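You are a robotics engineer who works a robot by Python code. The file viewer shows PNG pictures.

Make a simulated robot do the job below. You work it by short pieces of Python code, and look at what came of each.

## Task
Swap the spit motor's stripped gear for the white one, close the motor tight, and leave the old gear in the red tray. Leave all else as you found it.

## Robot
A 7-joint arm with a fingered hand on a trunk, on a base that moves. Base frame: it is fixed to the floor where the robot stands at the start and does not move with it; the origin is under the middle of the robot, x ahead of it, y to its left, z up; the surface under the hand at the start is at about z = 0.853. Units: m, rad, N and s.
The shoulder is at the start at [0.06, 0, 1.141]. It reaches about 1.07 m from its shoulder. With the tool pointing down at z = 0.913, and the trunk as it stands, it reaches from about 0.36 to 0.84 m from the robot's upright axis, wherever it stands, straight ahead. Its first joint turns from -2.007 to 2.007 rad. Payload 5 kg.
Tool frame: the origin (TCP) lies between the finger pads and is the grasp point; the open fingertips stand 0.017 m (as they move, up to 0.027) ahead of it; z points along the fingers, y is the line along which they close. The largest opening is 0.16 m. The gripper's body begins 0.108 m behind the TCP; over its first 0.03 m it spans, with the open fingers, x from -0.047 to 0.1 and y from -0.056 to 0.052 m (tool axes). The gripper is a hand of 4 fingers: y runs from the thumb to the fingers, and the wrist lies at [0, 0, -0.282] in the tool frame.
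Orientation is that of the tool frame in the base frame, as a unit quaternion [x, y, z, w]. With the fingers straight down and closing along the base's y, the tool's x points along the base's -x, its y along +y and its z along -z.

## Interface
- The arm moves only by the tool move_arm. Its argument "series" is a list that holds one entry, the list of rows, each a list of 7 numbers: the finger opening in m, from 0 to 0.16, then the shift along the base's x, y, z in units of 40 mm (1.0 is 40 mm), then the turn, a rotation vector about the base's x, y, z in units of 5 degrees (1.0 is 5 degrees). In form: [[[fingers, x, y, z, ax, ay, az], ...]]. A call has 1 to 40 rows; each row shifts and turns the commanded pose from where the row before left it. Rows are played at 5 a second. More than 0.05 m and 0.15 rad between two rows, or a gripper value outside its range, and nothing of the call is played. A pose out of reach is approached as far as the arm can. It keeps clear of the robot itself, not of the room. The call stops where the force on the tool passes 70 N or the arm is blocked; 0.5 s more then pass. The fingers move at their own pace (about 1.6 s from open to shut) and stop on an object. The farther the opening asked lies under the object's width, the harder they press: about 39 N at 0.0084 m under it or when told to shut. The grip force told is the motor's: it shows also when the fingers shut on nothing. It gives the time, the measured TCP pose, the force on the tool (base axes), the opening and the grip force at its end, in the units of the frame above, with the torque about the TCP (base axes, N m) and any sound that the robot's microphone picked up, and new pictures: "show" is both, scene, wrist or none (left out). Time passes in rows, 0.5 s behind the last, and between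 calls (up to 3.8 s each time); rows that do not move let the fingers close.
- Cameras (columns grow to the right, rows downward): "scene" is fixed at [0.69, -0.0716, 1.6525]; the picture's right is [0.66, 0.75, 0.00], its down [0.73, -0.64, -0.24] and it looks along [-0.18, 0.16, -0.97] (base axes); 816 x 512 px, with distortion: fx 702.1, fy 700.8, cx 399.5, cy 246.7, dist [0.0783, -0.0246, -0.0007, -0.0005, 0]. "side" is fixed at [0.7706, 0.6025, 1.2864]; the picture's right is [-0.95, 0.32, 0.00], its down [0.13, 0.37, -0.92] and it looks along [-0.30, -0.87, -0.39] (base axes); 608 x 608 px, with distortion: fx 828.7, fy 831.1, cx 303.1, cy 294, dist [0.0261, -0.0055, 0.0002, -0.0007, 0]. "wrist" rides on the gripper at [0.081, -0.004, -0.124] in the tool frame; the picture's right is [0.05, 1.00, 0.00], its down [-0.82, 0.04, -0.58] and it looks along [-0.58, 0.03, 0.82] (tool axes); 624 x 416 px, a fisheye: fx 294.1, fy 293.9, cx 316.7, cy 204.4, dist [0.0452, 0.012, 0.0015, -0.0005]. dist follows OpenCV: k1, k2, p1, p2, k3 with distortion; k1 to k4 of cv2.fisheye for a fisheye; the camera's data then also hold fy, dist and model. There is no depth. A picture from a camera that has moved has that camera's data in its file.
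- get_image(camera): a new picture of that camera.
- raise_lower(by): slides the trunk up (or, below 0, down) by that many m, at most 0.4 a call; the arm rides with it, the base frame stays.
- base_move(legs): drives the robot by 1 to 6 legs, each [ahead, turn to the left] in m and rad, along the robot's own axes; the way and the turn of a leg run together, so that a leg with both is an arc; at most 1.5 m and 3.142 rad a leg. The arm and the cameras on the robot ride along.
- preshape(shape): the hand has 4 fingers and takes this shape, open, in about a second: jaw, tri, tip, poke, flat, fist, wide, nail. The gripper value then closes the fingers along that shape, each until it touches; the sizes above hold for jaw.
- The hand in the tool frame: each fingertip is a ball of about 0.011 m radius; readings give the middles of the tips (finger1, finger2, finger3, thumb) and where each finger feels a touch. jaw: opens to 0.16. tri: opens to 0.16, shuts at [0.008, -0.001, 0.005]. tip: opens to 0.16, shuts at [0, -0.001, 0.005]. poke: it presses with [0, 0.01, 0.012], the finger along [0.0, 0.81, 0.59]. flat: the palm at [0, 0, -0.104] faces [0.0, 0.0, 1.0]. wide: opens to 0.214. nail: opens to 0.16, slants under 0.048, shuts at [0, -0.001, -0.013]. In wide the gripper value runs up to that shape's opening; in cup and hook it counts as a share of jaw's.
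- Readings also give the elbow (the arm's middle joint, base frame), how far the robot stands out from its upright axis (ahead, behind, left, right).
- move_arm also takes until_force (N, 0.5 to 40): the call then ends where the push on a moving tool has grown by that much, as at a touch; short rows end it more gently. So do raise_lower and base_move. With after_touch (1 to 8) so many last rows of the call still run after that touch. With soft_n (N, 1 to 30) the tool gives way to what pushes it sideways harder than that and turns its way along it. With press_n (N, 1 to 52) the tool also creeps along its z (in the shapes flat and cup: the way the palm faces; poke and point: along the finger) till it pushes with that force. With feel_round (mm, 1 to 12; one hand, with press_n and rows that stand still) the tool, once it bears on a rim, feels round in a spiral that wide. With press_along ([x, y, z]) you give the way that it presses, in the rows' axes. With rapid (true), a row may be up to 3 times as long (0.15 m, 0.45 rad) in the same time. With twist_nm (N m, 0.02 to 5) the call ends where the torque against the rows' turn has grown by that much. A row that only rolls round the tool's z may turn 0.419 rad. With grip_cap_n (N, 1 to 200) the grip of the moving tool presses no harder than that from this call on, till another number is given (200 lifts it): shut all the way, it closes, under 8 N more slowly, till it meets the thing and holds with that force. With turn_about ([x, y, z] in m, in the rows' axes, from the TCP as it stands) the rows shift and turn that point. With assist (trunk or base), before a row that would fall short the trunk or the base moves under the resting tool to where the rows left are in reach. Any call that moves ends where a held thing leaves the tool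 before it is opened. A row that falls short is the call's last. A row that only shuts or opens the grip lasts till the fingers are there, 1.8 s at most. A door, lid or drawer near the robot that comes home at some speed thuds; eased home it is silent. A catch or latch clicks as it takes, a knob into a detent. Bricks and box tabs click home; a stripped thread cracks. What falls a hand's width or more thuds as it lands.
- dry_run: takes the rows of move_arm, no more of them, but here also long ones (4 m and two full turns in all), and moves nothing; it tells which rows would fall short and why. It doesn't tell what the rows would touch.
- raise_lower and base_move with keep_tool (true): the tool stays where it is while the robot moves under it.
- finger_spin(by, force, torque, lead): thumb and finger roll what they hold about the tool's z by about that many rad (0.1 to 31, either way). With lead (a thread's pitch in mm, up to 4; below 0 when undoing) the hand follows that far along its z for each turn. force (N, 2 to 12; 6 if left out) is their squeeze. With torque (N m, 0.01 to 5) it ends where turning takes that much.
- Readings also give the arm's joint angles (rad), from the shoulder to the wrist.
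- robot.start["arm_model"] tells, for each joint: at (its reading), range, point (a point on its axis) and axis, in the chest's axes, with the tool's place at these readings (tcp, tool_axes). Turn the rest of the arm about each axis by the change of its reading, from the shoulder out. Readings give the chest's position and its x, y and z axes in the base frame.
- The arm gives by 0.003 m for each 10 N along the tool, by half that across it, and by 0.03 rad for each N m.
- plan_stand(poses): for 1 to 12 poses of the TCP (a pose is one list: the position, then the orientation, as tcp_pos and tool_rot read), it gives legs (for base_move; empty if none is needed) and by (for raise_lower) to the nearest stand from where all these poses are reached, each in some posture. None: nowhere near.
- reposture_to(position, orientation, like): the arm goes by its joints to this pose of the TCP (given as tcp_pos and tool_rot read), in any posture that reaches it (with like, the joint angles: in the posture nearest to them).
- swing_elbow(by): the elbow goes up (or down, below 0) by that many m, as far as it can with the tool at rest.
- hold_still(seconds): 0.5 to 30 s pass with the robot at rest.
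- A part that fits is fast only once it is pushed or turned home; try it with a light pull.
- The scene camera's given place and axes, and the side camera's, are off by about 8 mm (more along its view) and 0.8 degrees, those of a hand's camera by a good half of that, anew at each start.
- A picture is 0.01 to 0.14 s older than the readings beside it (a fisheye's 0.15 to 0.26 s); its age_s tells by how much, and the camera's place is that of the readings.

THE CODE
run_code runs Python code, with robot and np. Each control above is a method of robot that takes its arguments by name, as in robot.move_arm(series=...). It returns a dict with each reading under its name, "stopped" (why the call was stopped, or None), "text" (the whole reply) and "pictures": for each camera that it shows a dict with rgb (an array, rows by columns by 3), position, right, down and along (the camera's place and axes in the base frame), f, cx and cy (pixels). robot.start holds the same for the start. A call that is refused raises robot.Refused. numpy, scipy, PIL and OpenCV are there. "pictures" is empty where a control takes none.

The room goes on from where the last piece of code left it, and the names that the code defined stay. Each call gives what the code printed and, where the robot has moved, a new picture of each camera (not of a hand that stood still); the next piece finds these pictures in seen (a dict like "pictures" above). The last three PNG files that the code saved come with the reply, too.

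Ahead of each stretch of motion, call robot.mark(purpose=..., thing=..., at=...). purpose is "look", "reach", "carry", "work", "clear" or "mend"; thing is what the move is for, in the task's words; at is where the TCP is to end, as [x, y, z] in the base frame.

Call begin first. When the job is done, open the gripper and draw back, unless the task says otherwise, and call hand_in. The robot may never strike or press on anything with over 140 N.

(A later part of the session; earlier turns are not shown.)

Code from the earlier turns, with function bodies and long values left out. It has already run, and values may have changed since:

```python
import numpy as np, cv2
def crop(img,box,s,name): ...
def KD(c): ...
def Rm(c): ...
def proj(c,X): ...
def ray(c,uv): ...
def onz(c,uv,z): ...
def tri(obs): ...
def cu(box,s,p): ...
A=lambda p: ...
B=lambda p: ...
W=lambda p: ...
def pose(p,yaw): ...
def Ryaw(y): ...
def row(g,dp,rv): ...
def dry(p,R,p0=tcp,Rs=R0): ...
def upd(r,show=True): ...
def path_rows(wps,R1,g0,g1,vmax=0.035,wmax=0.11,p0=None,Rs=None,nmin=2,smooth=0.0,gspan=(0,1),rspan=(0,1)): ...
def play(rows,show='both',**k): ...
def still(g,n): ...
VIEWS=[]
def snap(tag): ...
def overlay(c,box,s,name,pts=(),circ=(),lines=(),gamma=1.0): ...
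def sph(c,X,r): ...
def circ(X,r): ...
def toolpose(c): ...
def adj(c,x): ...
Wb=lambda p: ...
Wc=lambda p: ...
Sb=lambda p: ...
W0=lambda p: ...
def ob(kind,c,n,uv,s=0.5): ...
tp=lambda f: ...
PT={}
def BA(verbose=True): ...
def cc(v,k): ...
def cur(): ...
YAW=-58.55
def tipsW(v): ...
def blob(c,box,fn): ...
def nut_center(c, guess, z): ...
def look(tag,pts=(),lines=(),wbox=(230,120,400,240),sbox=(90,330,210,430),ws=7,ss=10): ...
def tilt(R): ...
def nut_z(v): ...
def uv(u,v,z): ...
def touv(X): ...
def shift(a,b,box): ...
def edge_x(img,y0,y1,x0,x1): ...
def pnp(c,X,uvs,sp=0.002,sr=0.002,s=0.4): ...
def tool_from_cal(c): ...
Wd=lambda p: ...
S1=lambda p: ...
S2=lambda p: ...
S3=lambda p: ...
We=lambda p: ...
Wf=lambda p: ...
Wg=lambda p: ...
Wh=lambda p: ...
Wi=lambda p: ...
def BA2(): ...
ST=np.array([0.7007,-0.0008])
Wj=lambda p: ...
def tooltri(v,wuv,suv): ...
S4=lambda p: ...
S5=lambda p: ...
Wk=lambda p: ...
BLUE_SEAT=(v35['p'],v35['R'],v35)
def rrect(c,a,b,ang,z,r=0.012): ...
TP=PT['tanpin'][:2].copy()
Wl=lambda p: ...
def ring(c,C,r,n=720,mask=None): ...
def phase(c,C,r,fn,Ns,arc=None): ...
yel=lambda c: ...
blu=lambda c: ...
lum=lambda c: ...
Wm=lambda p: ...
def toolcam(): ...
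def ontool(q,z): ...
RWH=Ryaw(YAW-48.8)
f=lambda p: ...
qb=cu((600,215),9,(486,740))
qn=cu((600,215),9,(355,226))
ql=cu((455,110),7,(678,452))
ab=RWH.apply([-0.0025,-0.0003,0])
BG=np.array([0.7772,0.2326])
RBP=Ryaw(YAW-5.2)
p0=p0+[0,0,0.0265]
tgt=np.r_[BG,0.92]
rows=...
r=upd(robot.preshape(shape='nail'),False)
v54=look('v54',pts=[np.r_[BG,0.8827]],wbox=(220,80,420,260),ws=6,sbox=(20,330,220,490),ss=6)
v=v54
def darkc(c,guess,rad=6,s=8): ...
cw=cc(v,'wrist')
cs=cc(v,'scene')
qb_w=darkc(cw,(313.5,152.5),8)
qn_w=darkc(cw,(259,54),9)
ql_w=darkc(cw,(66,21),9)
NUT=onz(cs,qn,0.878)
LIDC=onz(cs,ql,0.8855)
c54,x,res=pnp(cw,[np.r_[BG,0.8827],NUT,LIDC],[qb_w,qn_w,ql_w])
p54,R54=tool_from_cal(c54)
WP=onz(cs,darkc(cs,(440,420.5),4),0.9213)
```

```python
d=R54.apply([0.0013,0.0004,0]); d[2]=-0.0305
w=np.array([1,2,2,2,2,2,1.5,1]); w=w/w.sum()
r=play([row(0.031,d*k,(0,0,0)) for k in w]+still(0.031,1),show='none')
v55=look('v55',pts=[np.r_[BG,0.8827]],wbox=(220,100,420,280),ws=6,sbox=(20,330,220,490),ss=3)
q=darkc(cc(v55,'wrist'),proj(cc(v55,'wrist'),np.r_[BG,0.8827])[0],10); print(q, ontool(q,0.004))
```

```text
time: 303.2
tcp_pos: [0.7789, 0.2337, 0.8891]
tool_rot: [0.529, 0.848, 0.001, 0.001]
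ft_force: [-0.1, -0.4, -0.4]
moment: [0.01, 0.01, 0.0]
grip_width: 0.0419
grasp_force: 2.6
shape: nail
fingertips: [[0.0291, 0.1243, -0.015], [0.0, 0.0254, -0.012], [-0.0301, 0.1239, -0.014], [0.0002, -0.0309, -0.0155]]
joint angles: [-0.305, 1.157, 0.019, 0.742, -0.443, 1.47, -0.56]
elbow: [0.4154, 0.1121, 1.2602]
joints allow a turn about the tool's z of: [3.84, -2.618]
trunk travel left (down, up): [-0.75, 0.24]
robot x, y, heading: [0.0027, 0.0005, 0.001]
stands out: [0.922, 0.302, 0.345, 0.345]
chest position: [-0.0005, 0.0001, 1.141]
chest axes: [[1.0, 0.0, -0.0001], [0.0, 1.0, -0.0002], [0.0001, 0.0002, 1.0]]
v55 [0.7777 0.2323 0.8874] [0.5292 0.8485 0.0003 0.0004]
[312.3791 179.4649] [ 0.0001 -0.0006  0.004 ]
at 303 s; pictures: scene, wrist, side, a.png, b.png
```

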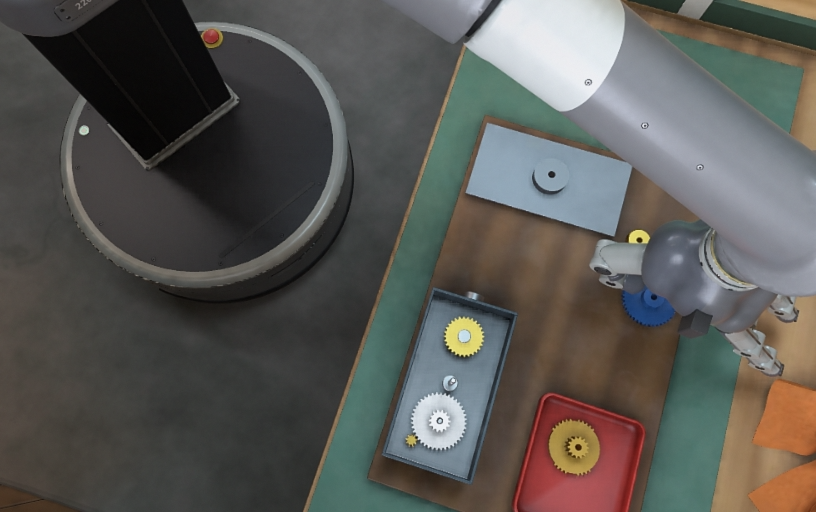

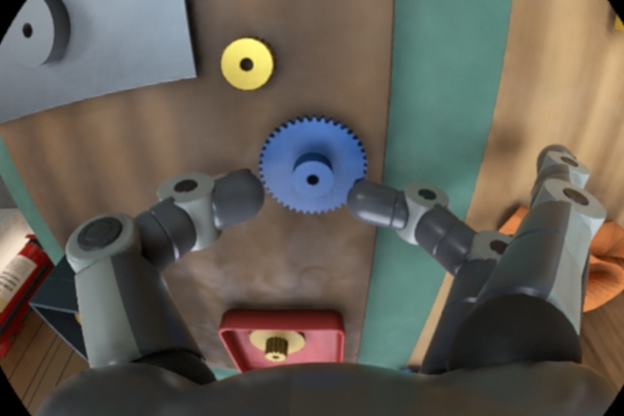

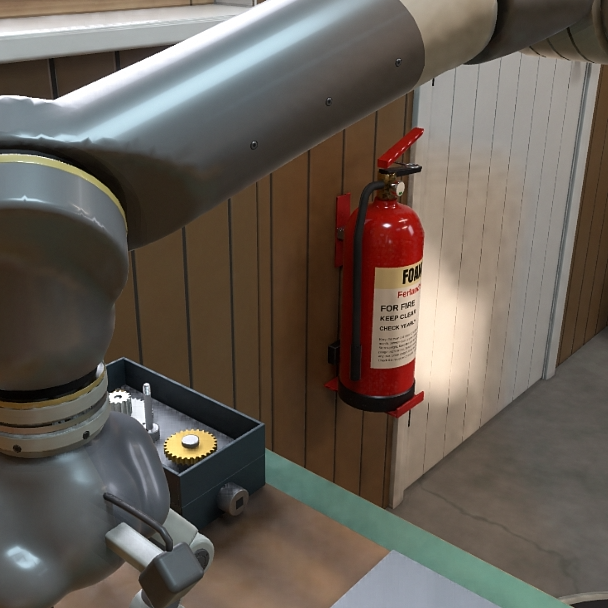

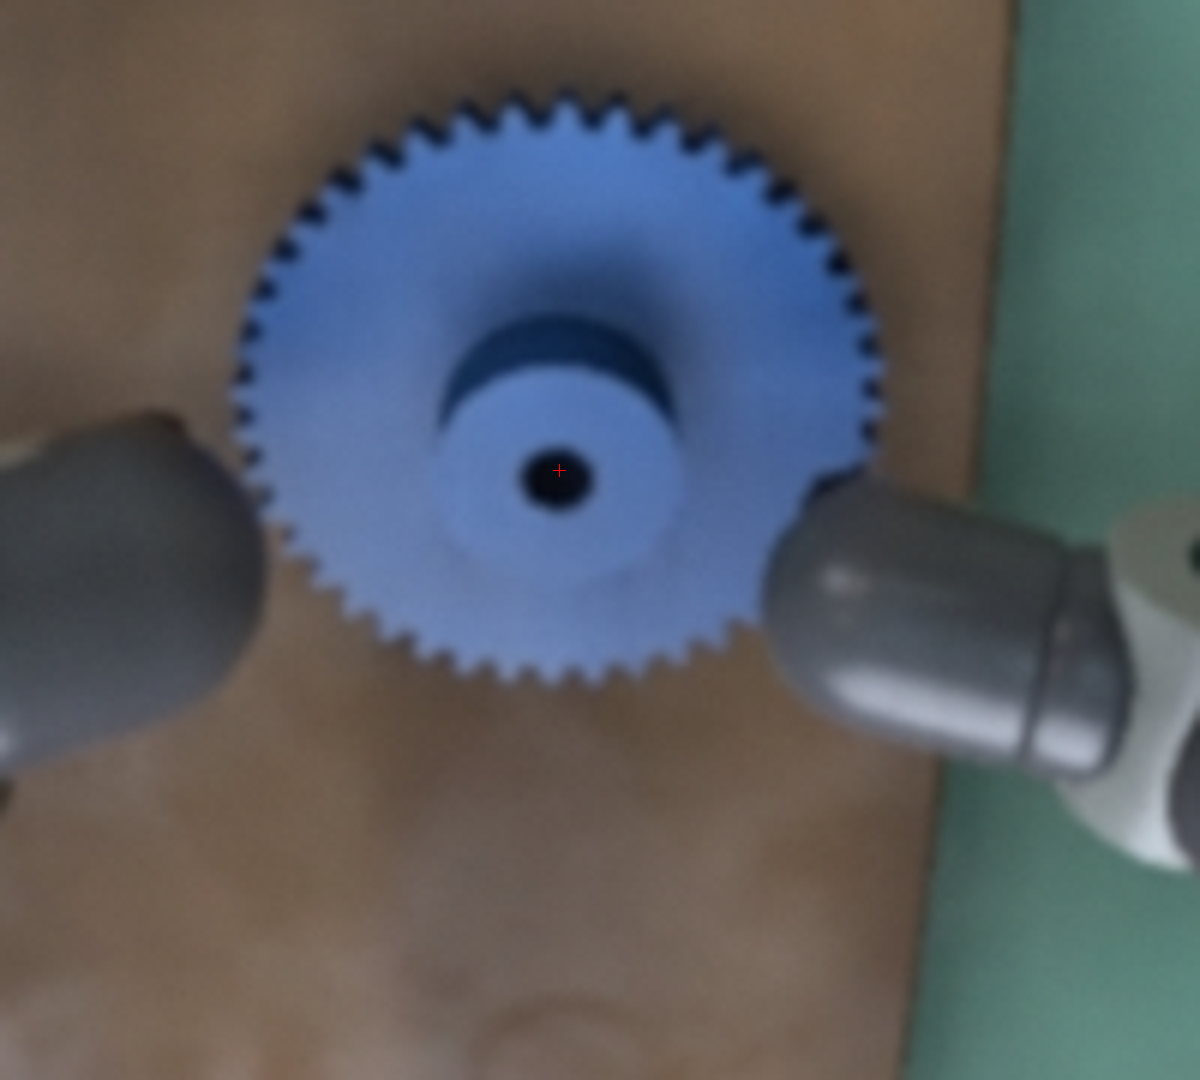

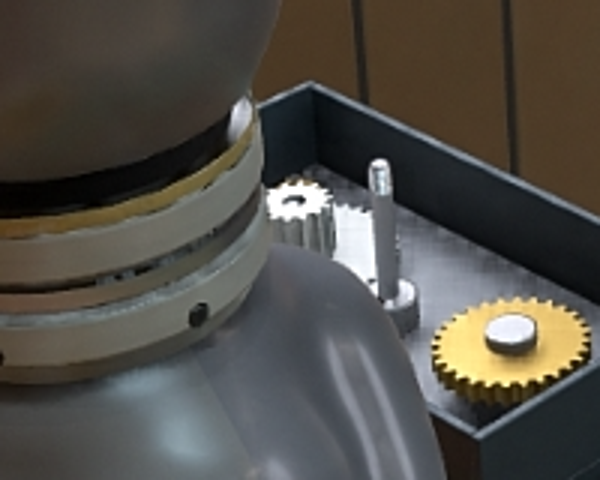

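```python
r=play([row(0.030,(0,0,-0.002),(0,0,0))]*11,show='none',until_force=2.5)
print(r['stopped'])
v56=look('v56',pts=[np.r_[BG,0.8827]],wbox=(220,100,420,280),ws=6,sbox=(20,330,220,490),ss=3)
```

```text
time: 306.0
tcp_pos: [0.7776, 0.2328, 0.8706]
tool_rot: [0.529, 0.848, 0.001, 0.001]
ft_force: [-0.2, -0.5, 1.6]
moment: [0.0, 0.0, 0.01]
grip_width: 0.03
grasp_force: 0.0
shape: nail
fingertips: [[0.03, 0.1237, -0.0129], [-0.0005, 0.0249, -0.0114], [-0.0301, 0.1239, -0.014], [0.0003, -0.0278, -0.0139]]
touch: [-, -, -, [0.0002, -0.0274, -0.0018]]
joint angles: [-0.305, 1.178, 0.023, 0.749, -0.435, 1.435, -0.545]
elbow: [0.4139, 0.1122, 1.2522]
joints allow a turn about the tool's z of: [3.84, -2.618]
trunk travel left (down, up): [-0.75, 0.24]
robot x, y, heading: [0.0027, 0.0005, 0.001]
stands out: [0.921, 0.302, 0.345, 0.345]
chest position: [-0.0006, -0.0, 1.141]
chest axes: [[1.0, 0.0, 0.0], [0.0, 1.0, -0.0001], [0.0, 0.0001, 1.0]]
stopped in row 11: the force on the tool changed by as much as was asked; the commanded pose now lies on the row's line, as far along as the tool got
stopped in row 11: the force on the tool changed by as much as was asked; the commanded pose now lies on the row's line, as far along as the tool got
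v56 [0.7776 0.2341 0.8687] [ 0.5295  0.8483 -0.0002  0.0013]
at 306 s; pictures: scene, wrist, side, a.png, b.png
```

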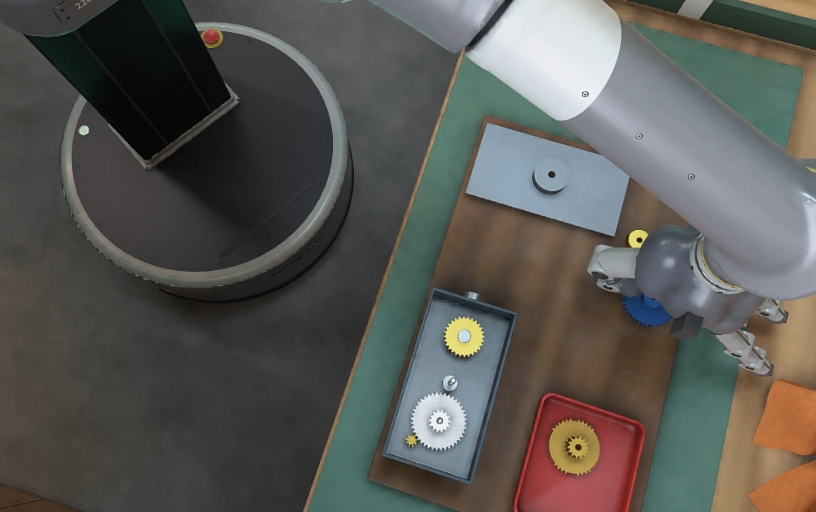

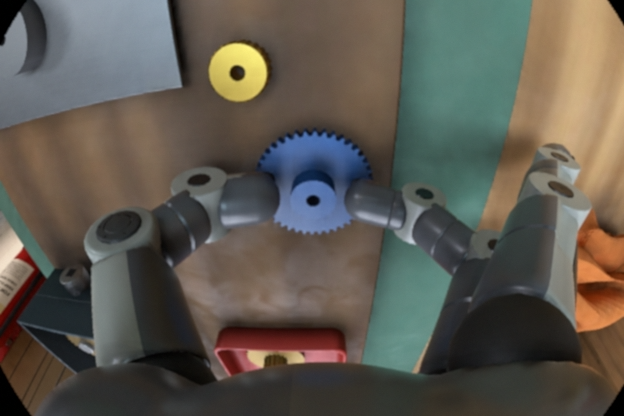

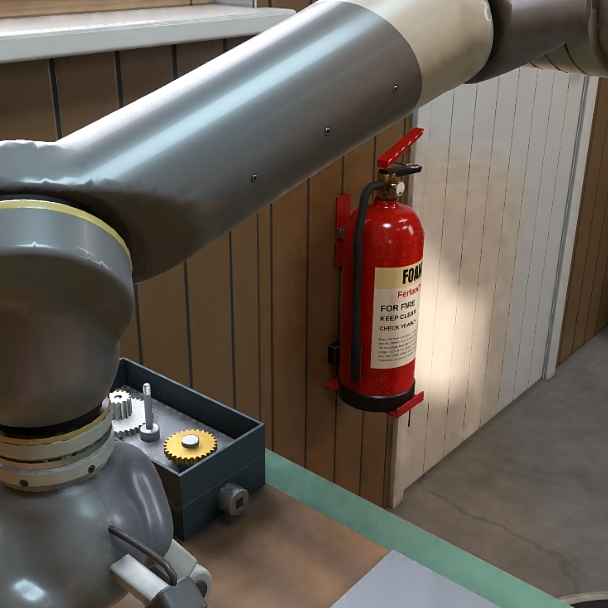

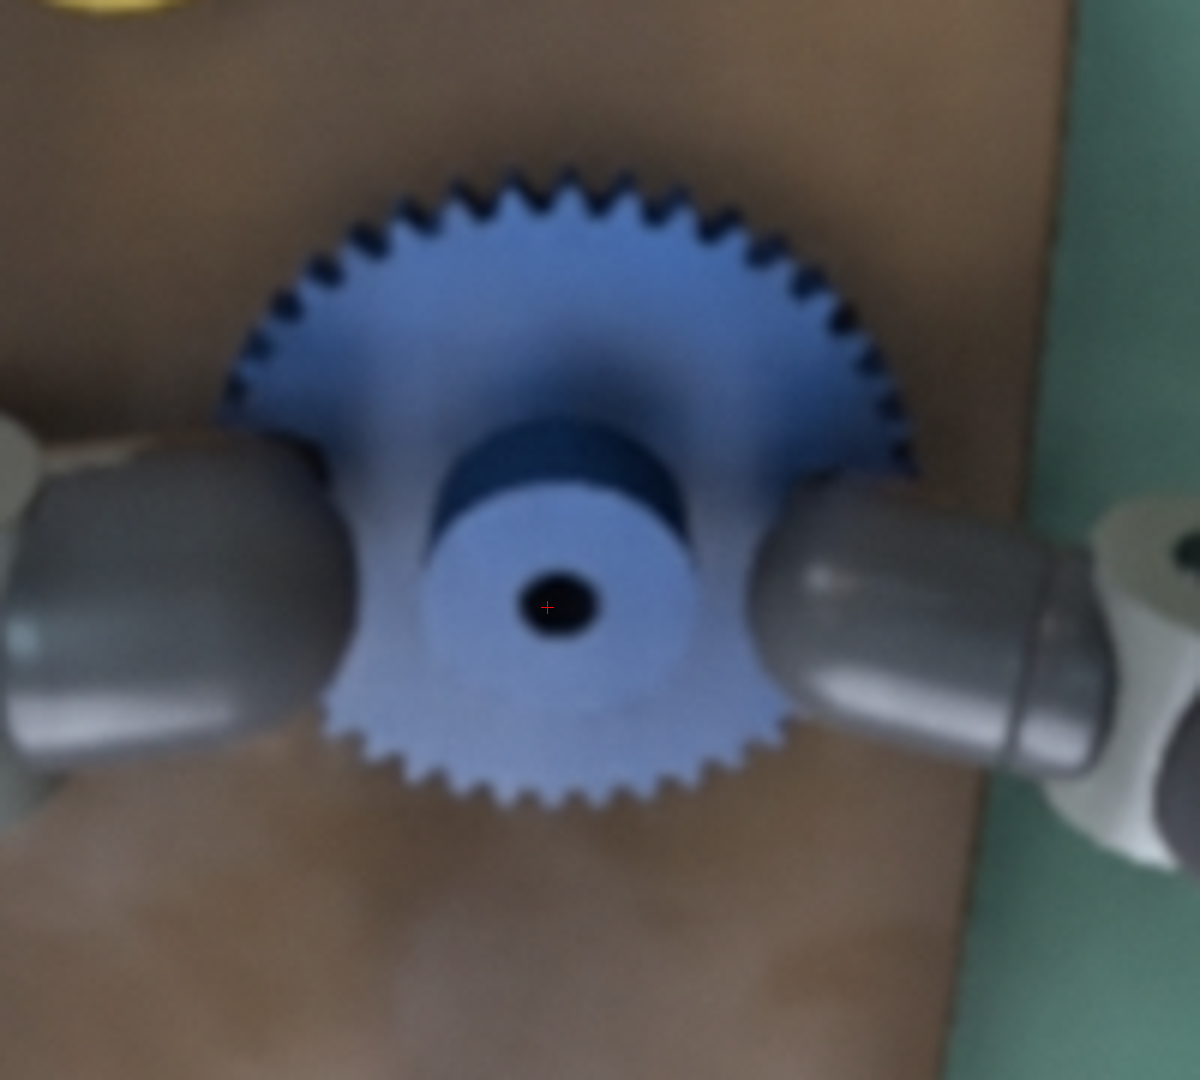

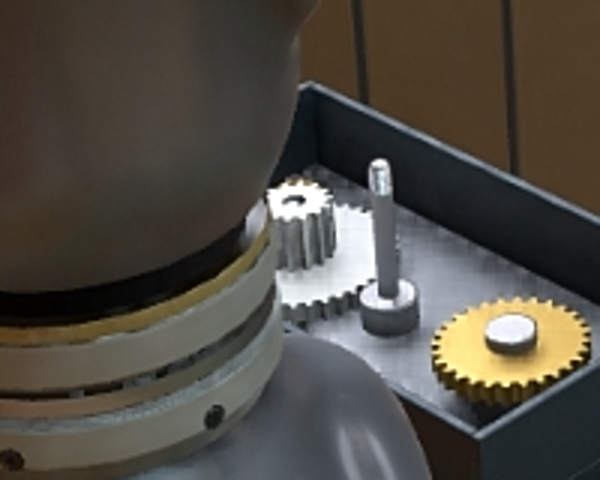

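```python
r=play(still(0.0,5),show='none',grip_cap_n=5,press_n=2)
v57=look('v57',pts=[np.r_[BG,0.8827]],wbox=(220,100,420,280),ws=6,sbox=(20,330,220,490),ss=3)
q=darkc(cc(v57,'wrist'),Wj((558,603)),11); print(q,(q-[220,100]+.5)*6-.5, ontool(q,-0.013))
```

```text
time: 308.6
tcp_pos: [0.7784, 0.2327, 0.8702]
tool_rot: [0.529, 0.848, 0.002, 0.001]
ft_force: [-0.5, -0.4, 2.7]
mean force: [-0.1, -0.49, 1.94]
moment: [-0.02, 0.0, 0.01]
grip_width: 0.017
grasp_force: 5.3
shape: nail
fingertips: [[0.0296, 0.1013, 0.0024], [-0.0002, 0.018, -0.0118], [-0.0296, 0.1071, -0.0019], [0.0004, -0.0225, -0.0138]]
touch: [-, [0.0001, 0.0101, -0.0099], -, [0.0013, -0.014, -0.0107]]
joint angles: [-0.305, 1.18, 0.023, 0.75, -0.433, 1.433, -0.543]
elbow: [0.4139, 0.1122, 1.2522]
joints allow a turn about the tool's z of: [3.84, -2.618]
trunk travel left (down, up): [-0.75, 0.24]
robot x, y, heading: [0.0027, 0.0005, 0.001]
stands out: [0.906, 0.302, 0.345, 0.345]
chest position: [-0.0007, -0.0, 1.141]
chest axes: [[1.0, 0.0, 0.0001], [0.0, 1.0, -0.0001], [-0.0001, 0.0001, 1.0]]
v57 [0.7775 0.2339 0.8685] [0.5297 0.8482 0.0016 0.0011]
[309.0244 201.169 ] [536.6464 609.5142] [-0.0021 -0.0019 -0.013 ]
at 309 s; pictures: scene, wrist, side, a.png, b.png
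```

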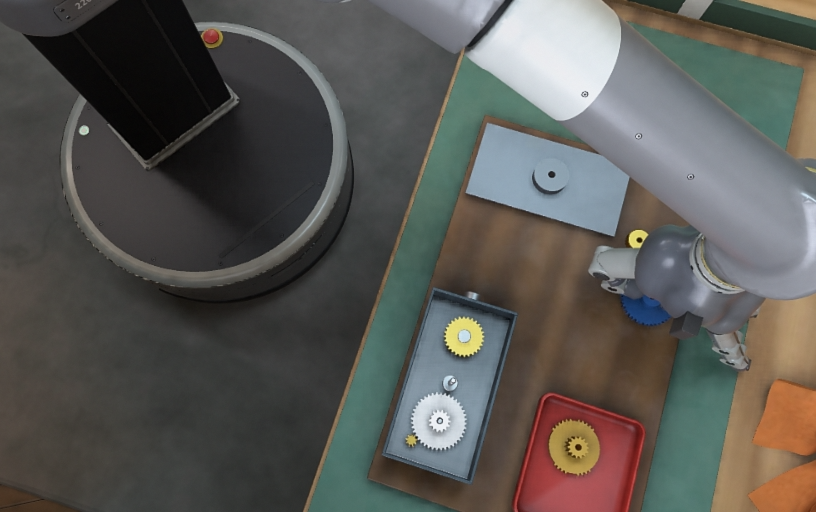

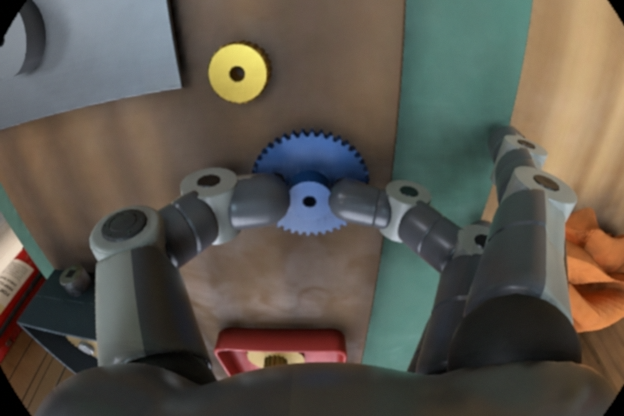

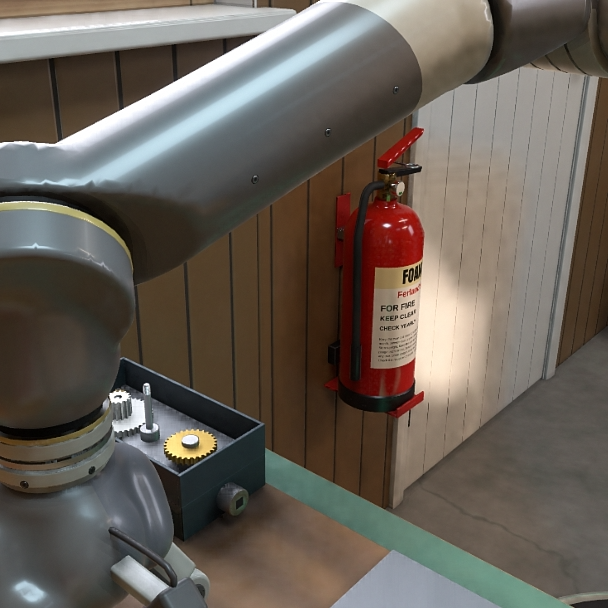

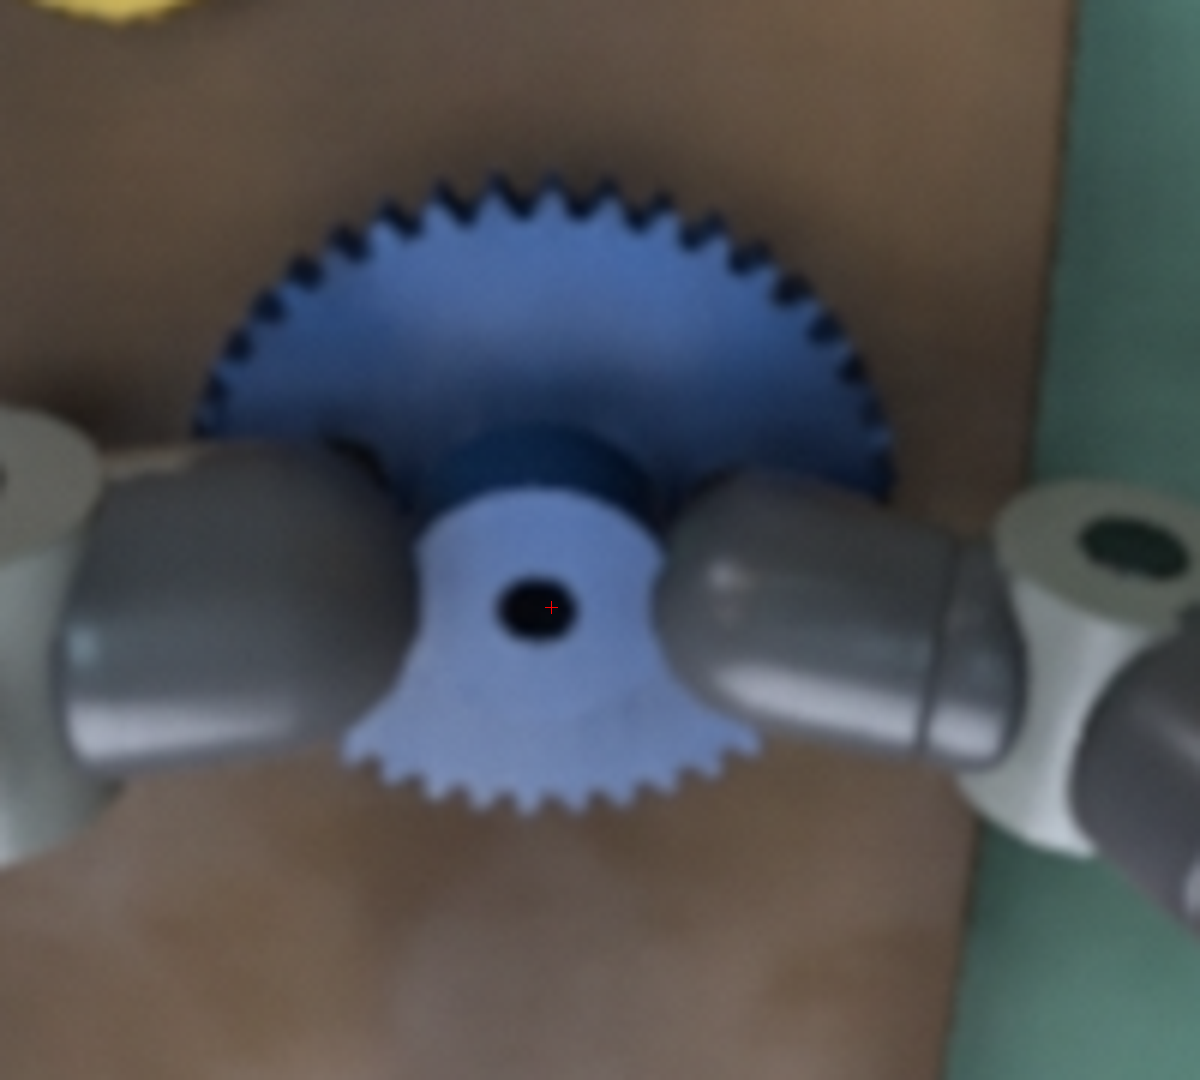

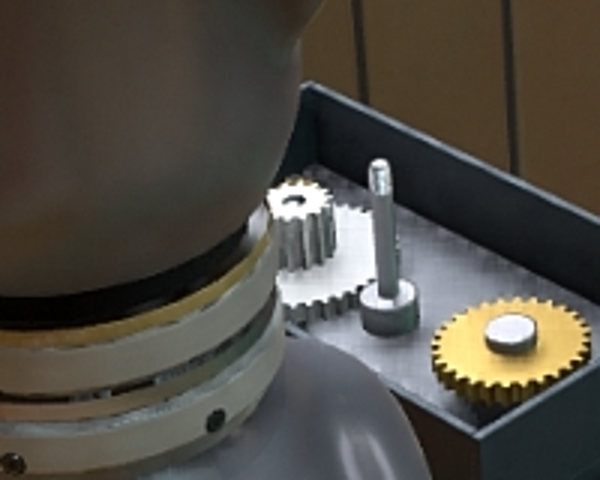

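```python
HB=np.array([-0.0018,-0.0019,-0.013])
RBS=Ryaw(YAW-58.7)
p0=np.array([0.778,0.233,0.8695])
tgt=np.r_[ST,0.961]-RBS.apply([HB[0],HB[1],0]); print(tgt)
rows=[row(0,(0,0,0.004),(0,0,0))]+path_rows([[p0[0],p0[1],0.972],[tgt[0]+0.003,tgt[1]+0.008,0.975],tgt],RBS,0.0,0.0,vmax=0.024,wmax=0.09,p0=p0+[0,0,0.004],smooth=0.035,rspan=(0.2,0.88))
print(len(rows))
robot.mark(purpose='carry',thing='the blue gear that covers the stripped gear',at=list(map(float,tgt)))
r=play(rows+still(0.0,1),show='none')
v58=look('v58',pts=[PT['tanpin'],PT['stud']],wbox=(220,100,420,280),ws=6,sbox=(40,320,240,480),ss=6)
overlay(cc(v58,'wrist'),(100,0,440,300),4,'c.png',[PT[k] for k in ('stud','outcap','h_ul','h_ur','h_lr','h_ll','tanpin')])
```

```text
[ 0.7032 -0.0001  0.961 ]
21
time: 313.2
tcp_pos: [0.7034, 0.0015, 0.9609]
tool_rot: [0.853, 0.522, -0.001, 0.001]
ft_force: [-0.1, 1.1, -0.4]
moment: [0.0, 0.0, -0.01]
grip_width: 0.0173
grasp_force: 4.7
shape: nail
fingertips: [[0.0305, 0.0995, 0.0028], [0.0002, 0.0172, -0.0122], [-0.0296, 0.1071, -0.0019], [0.0004, -0.0225, -0.0138]]
touch: [-, [0.0003, 0.0092, -0.0115], -, [0.0008, -0.012, -0.0122]]
joint angles: [-0.115, 0.724, -0.175, 1.382, -0.209, 1.23, 0.052]
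elbow: [0.3442, 0.0256, 1.4059]
joints allow a turn about the tool's z of: [4.363, -3.491]
trunk travel left (down, up): [-0.75, 0.24]
robot x, y, heading: [0.0027, 0.0005, 0.001]
stands out: [0.823, 0.302, 0.345, 0.345]
chest position: [-0.0003, -0.0001, 1.141]
chest axes: [[1.0, 0.0, -0.0002], [0.0, 1.0, 0.0], [0.0002, 0.0, 1.0]]
v58 [0.7019 0.0025 0.9596] [ 0.8533  0.5215 -0.0016  0.0001]
at 313 s; pictures: scene, wrist, side, a.png, b.png, c.png
```

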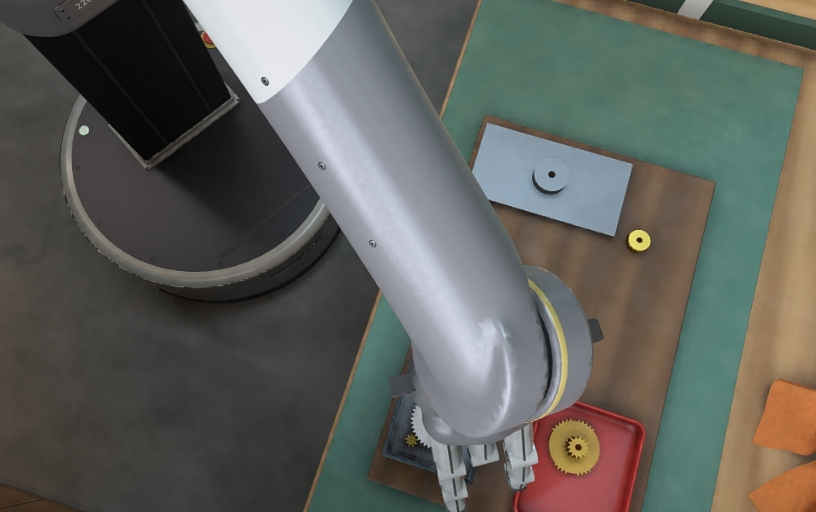

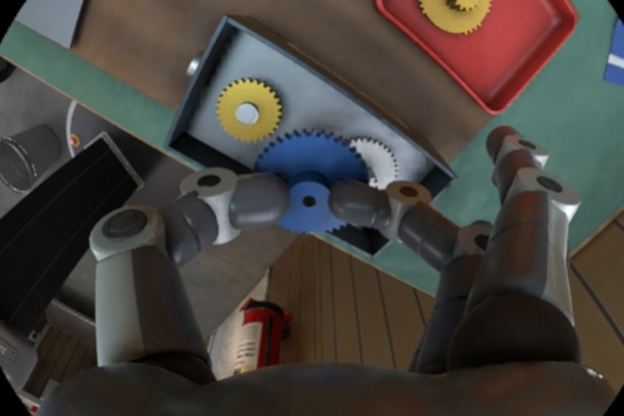

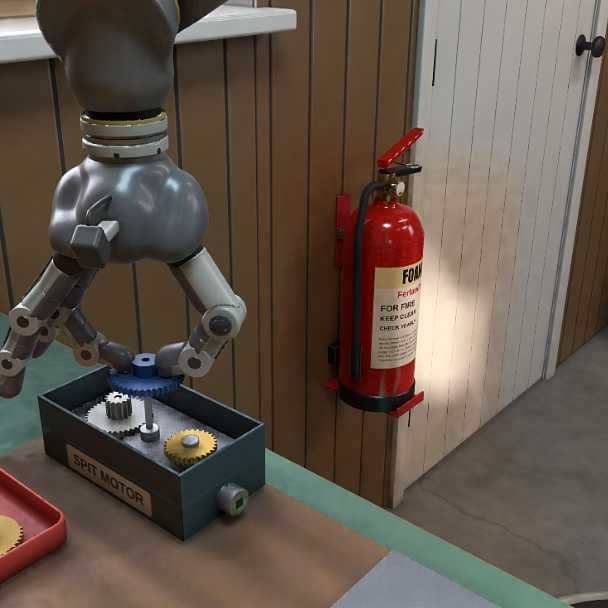

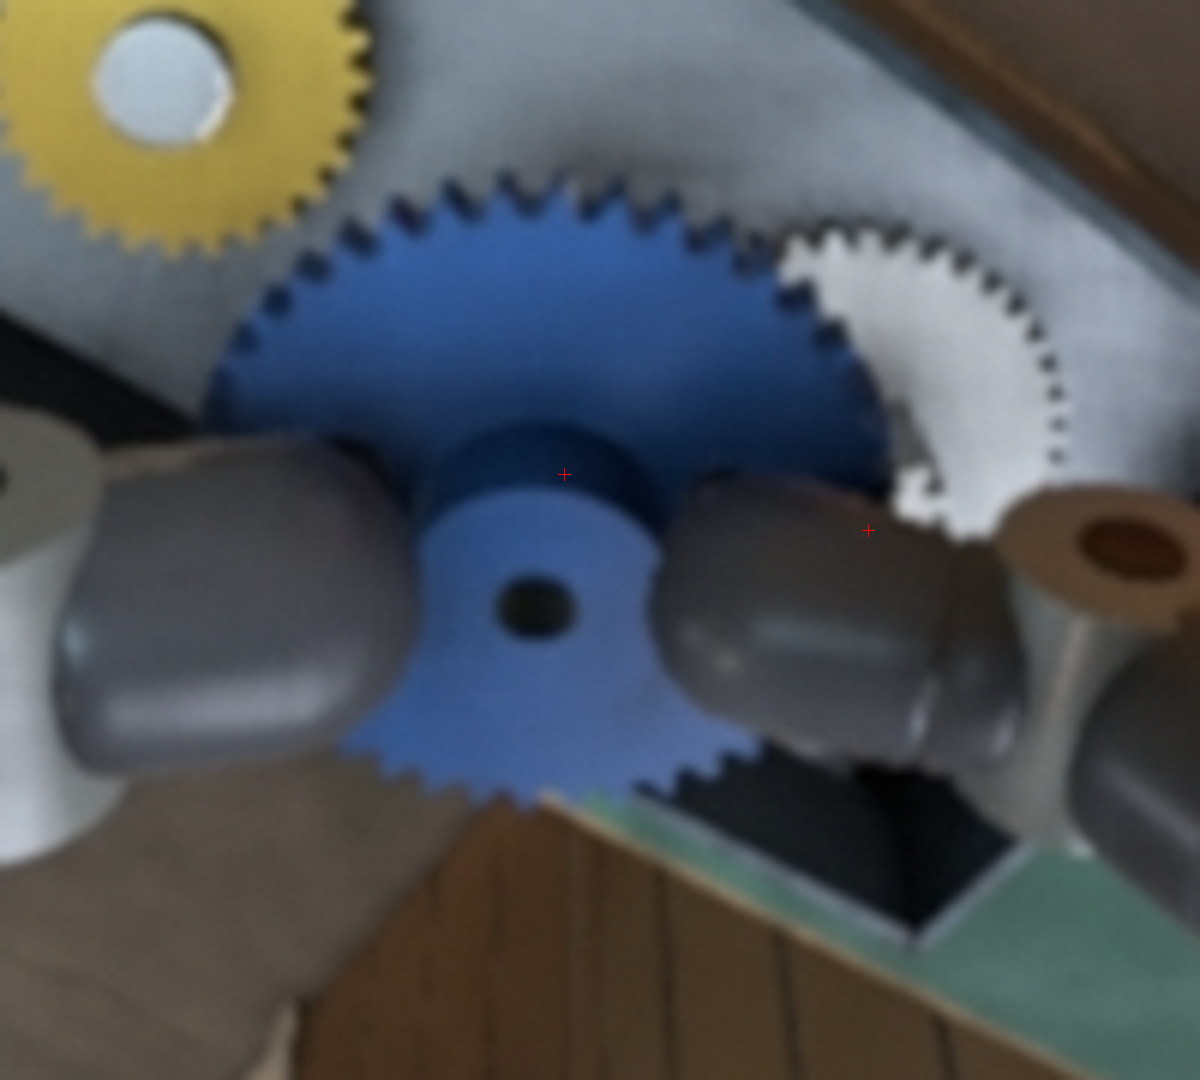

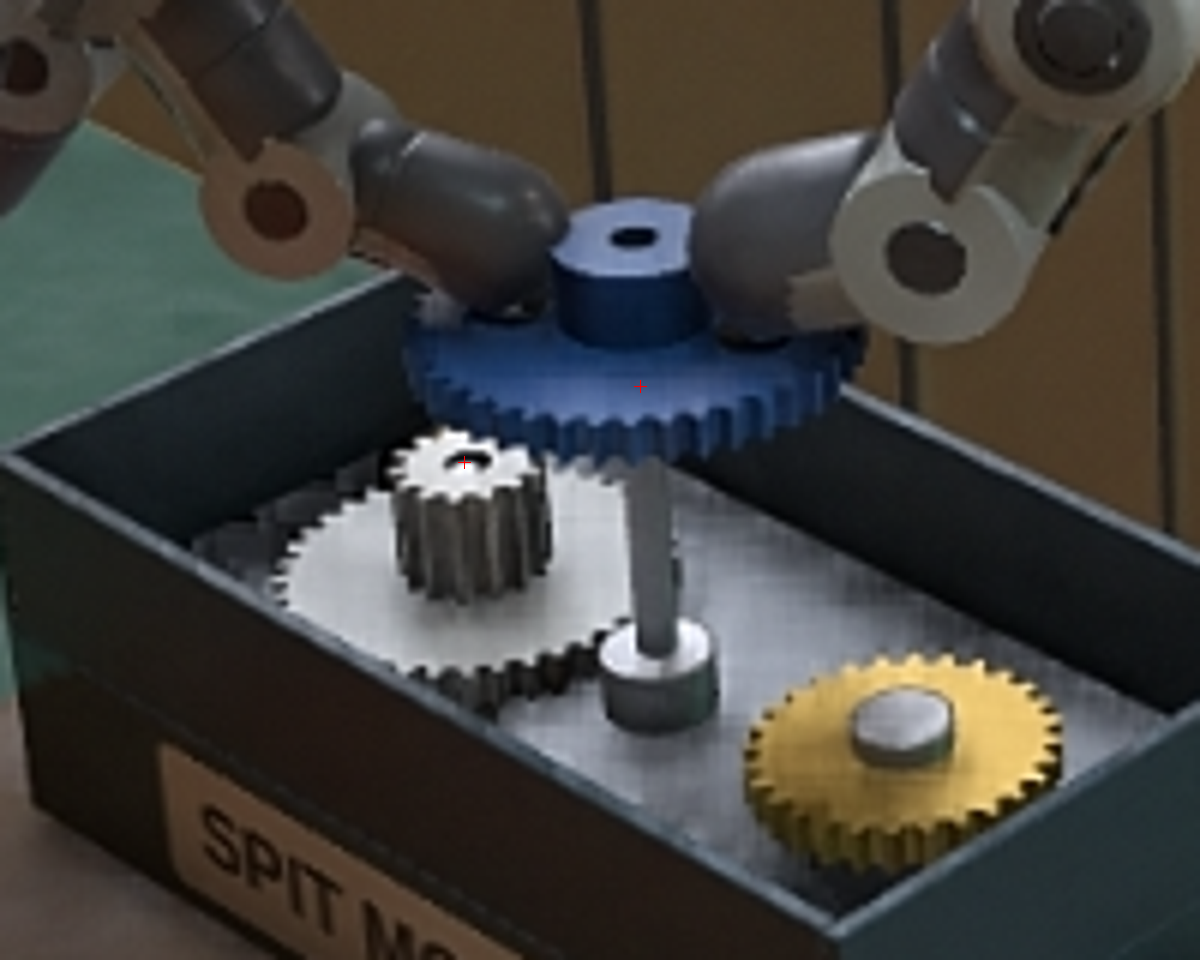

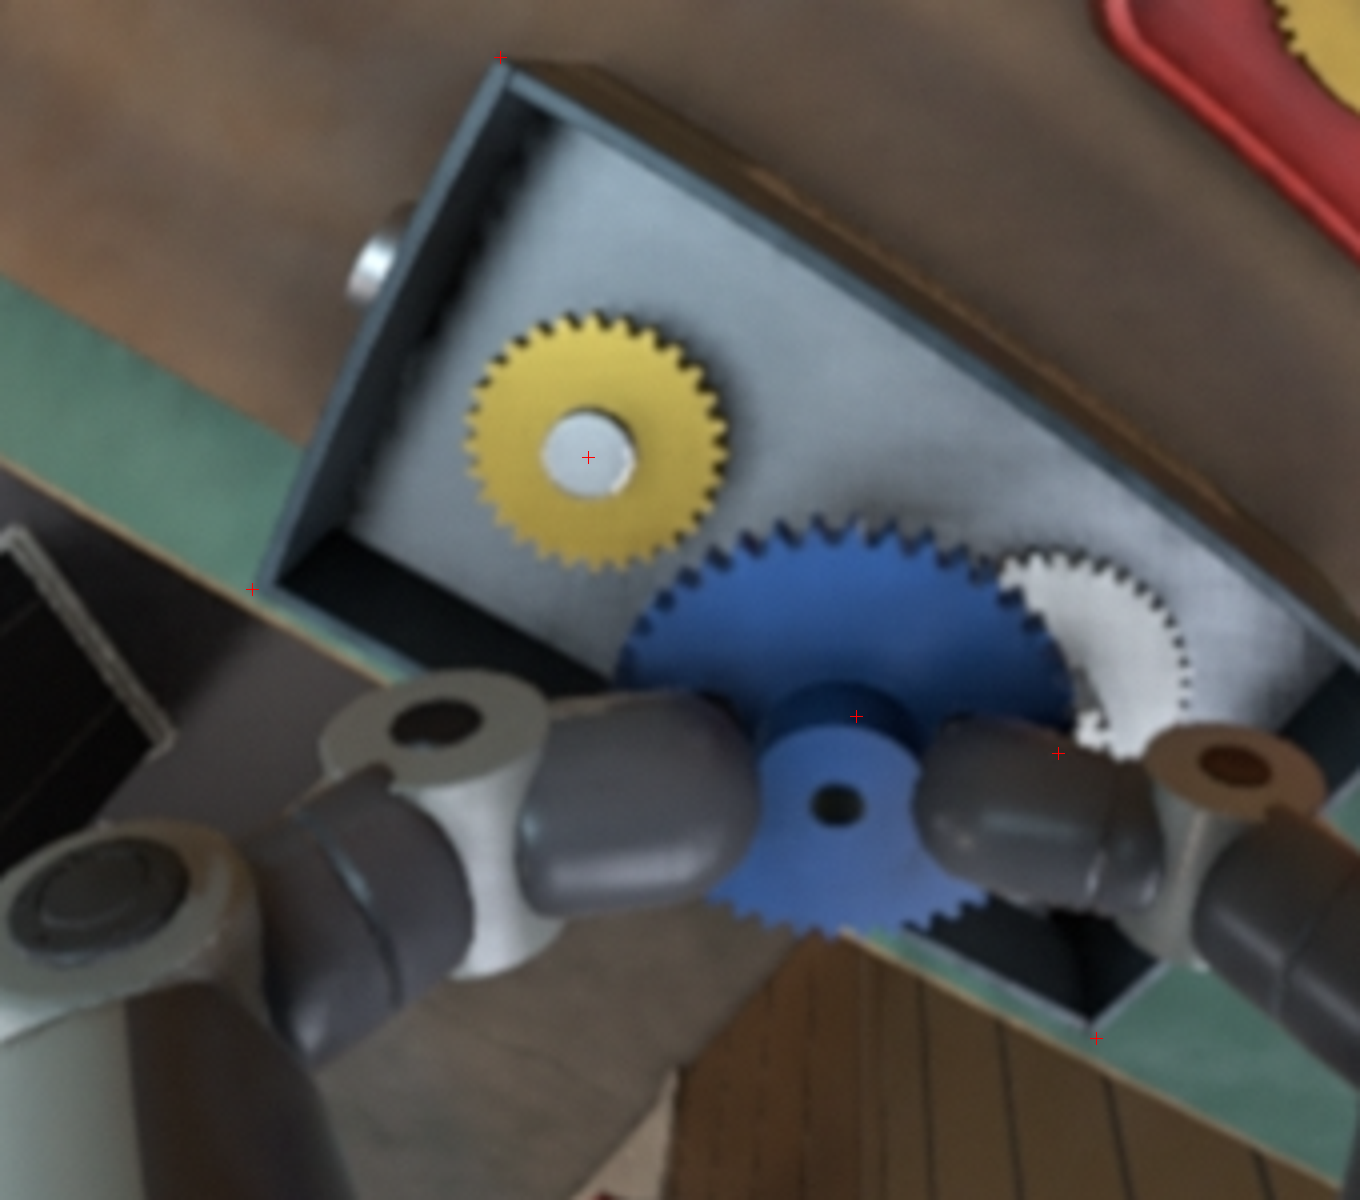

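```python
c58,x,res=pnp(cc(v58,'wrist'),[PT['outcap'],PT['h_ul'],PT['h_ur'],PT['h_ll']],[f((588,453)),f((256,587)),f((501,60)),f((1091,1031))]); print(x,res)
qh=darkc(c58,Wj((537,608)),11); qs=cu((40,320),6,(633,236))
Xb,e=tri([(c58,qh),(cc(v58,'side'),qs)]); print(Xb,e)
p58,R58=tool_from_cal(c58); print(p58,tilt(R58),R58.inv().apply(Xb-p58))
for r_ in (0.029,0.030,0.031): print('blue',phase(c58,np.r_[Xb[:2],Xb[2]-0.0105],r_,blu,range(40,45),arc=(20,110)))
# reference: the seated blue gear before it was lifted
vb=BLUE_SEAT[2] if isinstance(BLUE_SEAT,tuple) else BLUE_SEAT
overlay(cc(vb,'side'),(40,320,240,480),6,'b.png',[PT['stud'],np.r_[ST,0.924]])
overlay(cc(v58,'side'),(100,335,190,410),12,'a.png',[PT['stud'],Xb],lines=[circ(Xb,0.012),circ(Xb-[0,0,0.0105],0.0315),circ(Xb-[0,0,0.0165],0.0315)],gamma=0.7)
```

```text
[ 0.0005  0.001  -0.002   0.0003 -0.0004 -0.0004] [-0.0494  0.455  -0.0356 -0.477  -0.0733 -0.0205  0.2168  0.0553]
[0.6995 0.0002 0.9722] [array([ 0.9, -0.6]), array([ 0.6, -0.3])]
[0.7025 0.0025 0.9619] [ -0.1883   0.0529 -58.5879] [-0.0035 -0.0016 -0.0103]
blue [(42, np.float64(5.5), np.float64(2.98)), (41, np.float64(5.2), np.float64(1.59)), (43, np.float64(5.2), np.float64(4.32))]
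blue [(42, np.float64(10.1), np.float64(3.06)), (43, np.float64(9.9), np.float64(4.5)), (41, np.float64(9.2), np.float64(1.57))]
blue [(43, np.float64(8.5), np.float64(4.68)), (42, np.float64(8.1), np.float64(3.18)), (44, np.float64(8.1), np.float64(6.12))]
at 313 s; pictures: b.png, a.png
```

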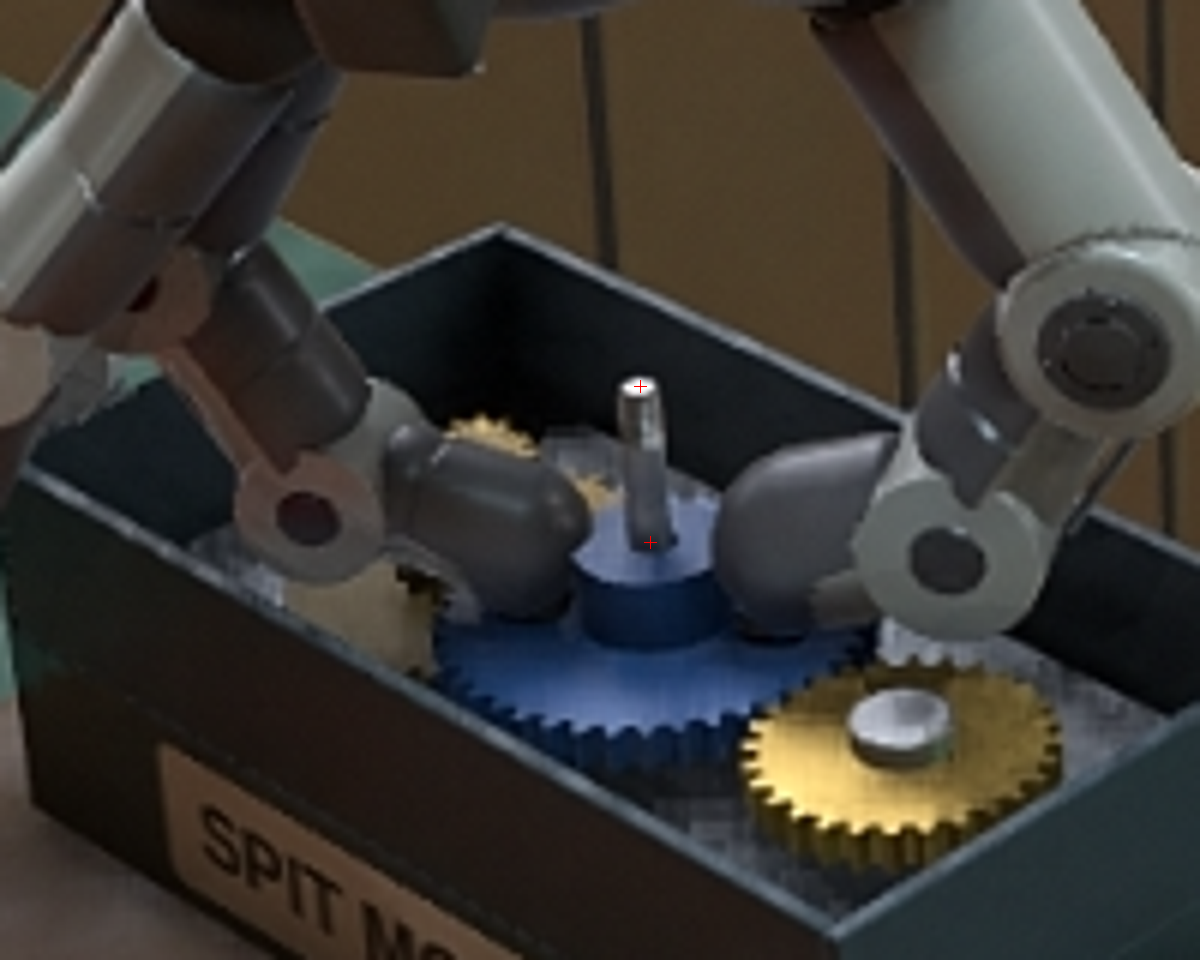

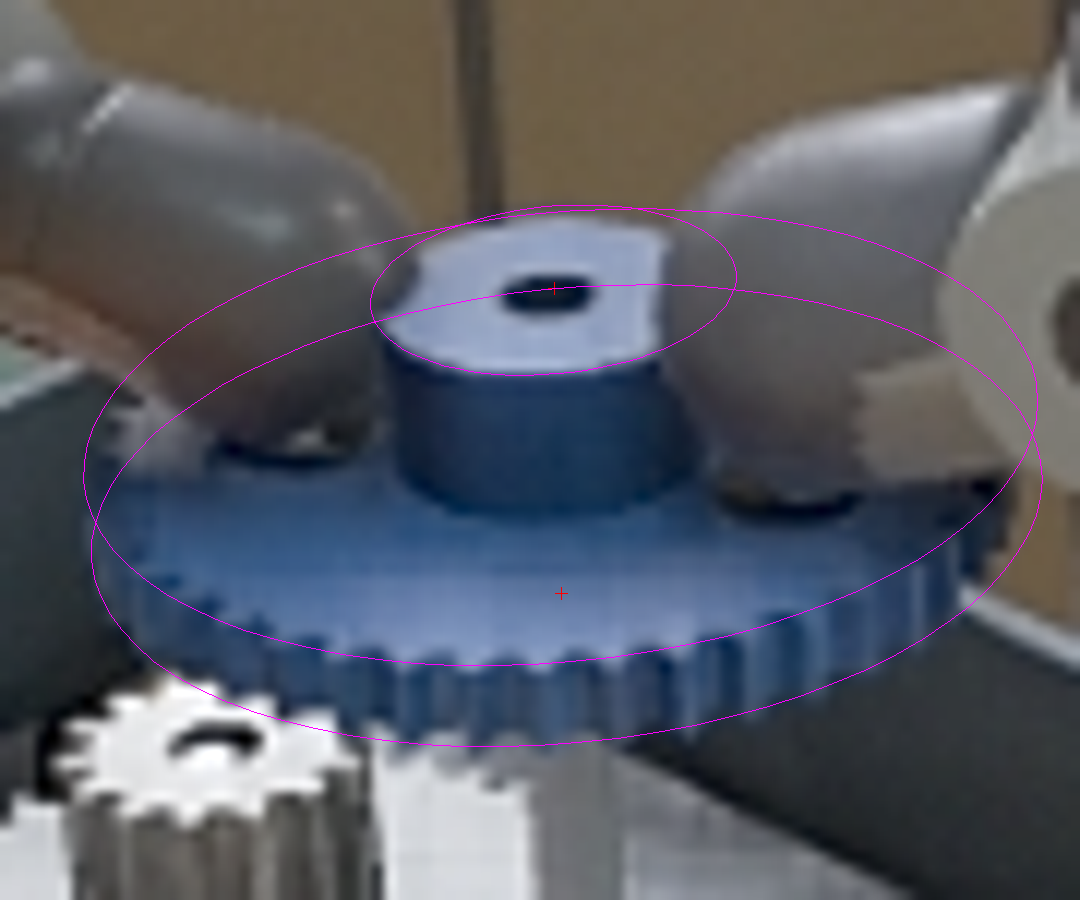

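```python
for z in (0.9715,0.9725,0.9735): print(z,'side',onz(cc(v58,'side'),qs,z),'wrist pnp',onz(c58,qh,z),'wrist raw',onz(cc(v58,'wrist'),qh,z))
print([(i,vv['tag'],np.round(vv['p'],4)) for i,vv in enumerate(VIEWS) if vv['tag'] in ('v34','v35','v36','v37','v38')])
overlay(cc(vb,'wrist'),(100,0,440,300),4,'a.png',[PT[k] for k in ('stud','outcap','h_ul','h_ur','h_lr','h_ll','tanpin')])
v36_=[vv for vv in VIEWS if vv['tag']=='v36'][0]
overlay(cc(v36_,'wrist'),(100,0,440,300),4,'b.png',[PT[k] for k in ('stud','outcap','h_ul','h_ur','h_lr','h_ll','tanpin')])
overlay(cc(v36_,'side'),(40,320,240,480),6,'c.png',[PT['stud'],np.r_[ST,0.924]])
```

```text
0.9715 side [ 0.6999 -0.0007  0.9715] wrist pnp [ 0.6988 -0.0004  0.9715] wrist raw [0.6988 0.001  0.9715]
0.9725 side [0.7002 0.0012 0.9725] wrist pnp [0.6991 0.0003 0.9725] wrist raw [0.6991 0.0016 0.9725]
0.9735 side [0.7004 0.0031 0.9735] wrist pnp [0.6994 0.0009 0.9735] wrist raw [0.6994 0.0022 0.9735]
[]
Traceback (most recent call last):
  File "code80", line 4, in <module>
    v36_=[vv for vv in VIEWS if vv['tag']=='v36'][0]
         ~~~~~~~~~~~~~~~~~~~~~~~~~~~~~~~~~~~~~~~~^^^
IndexError: list index out of range
at 313 s; pictures: a.png
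```

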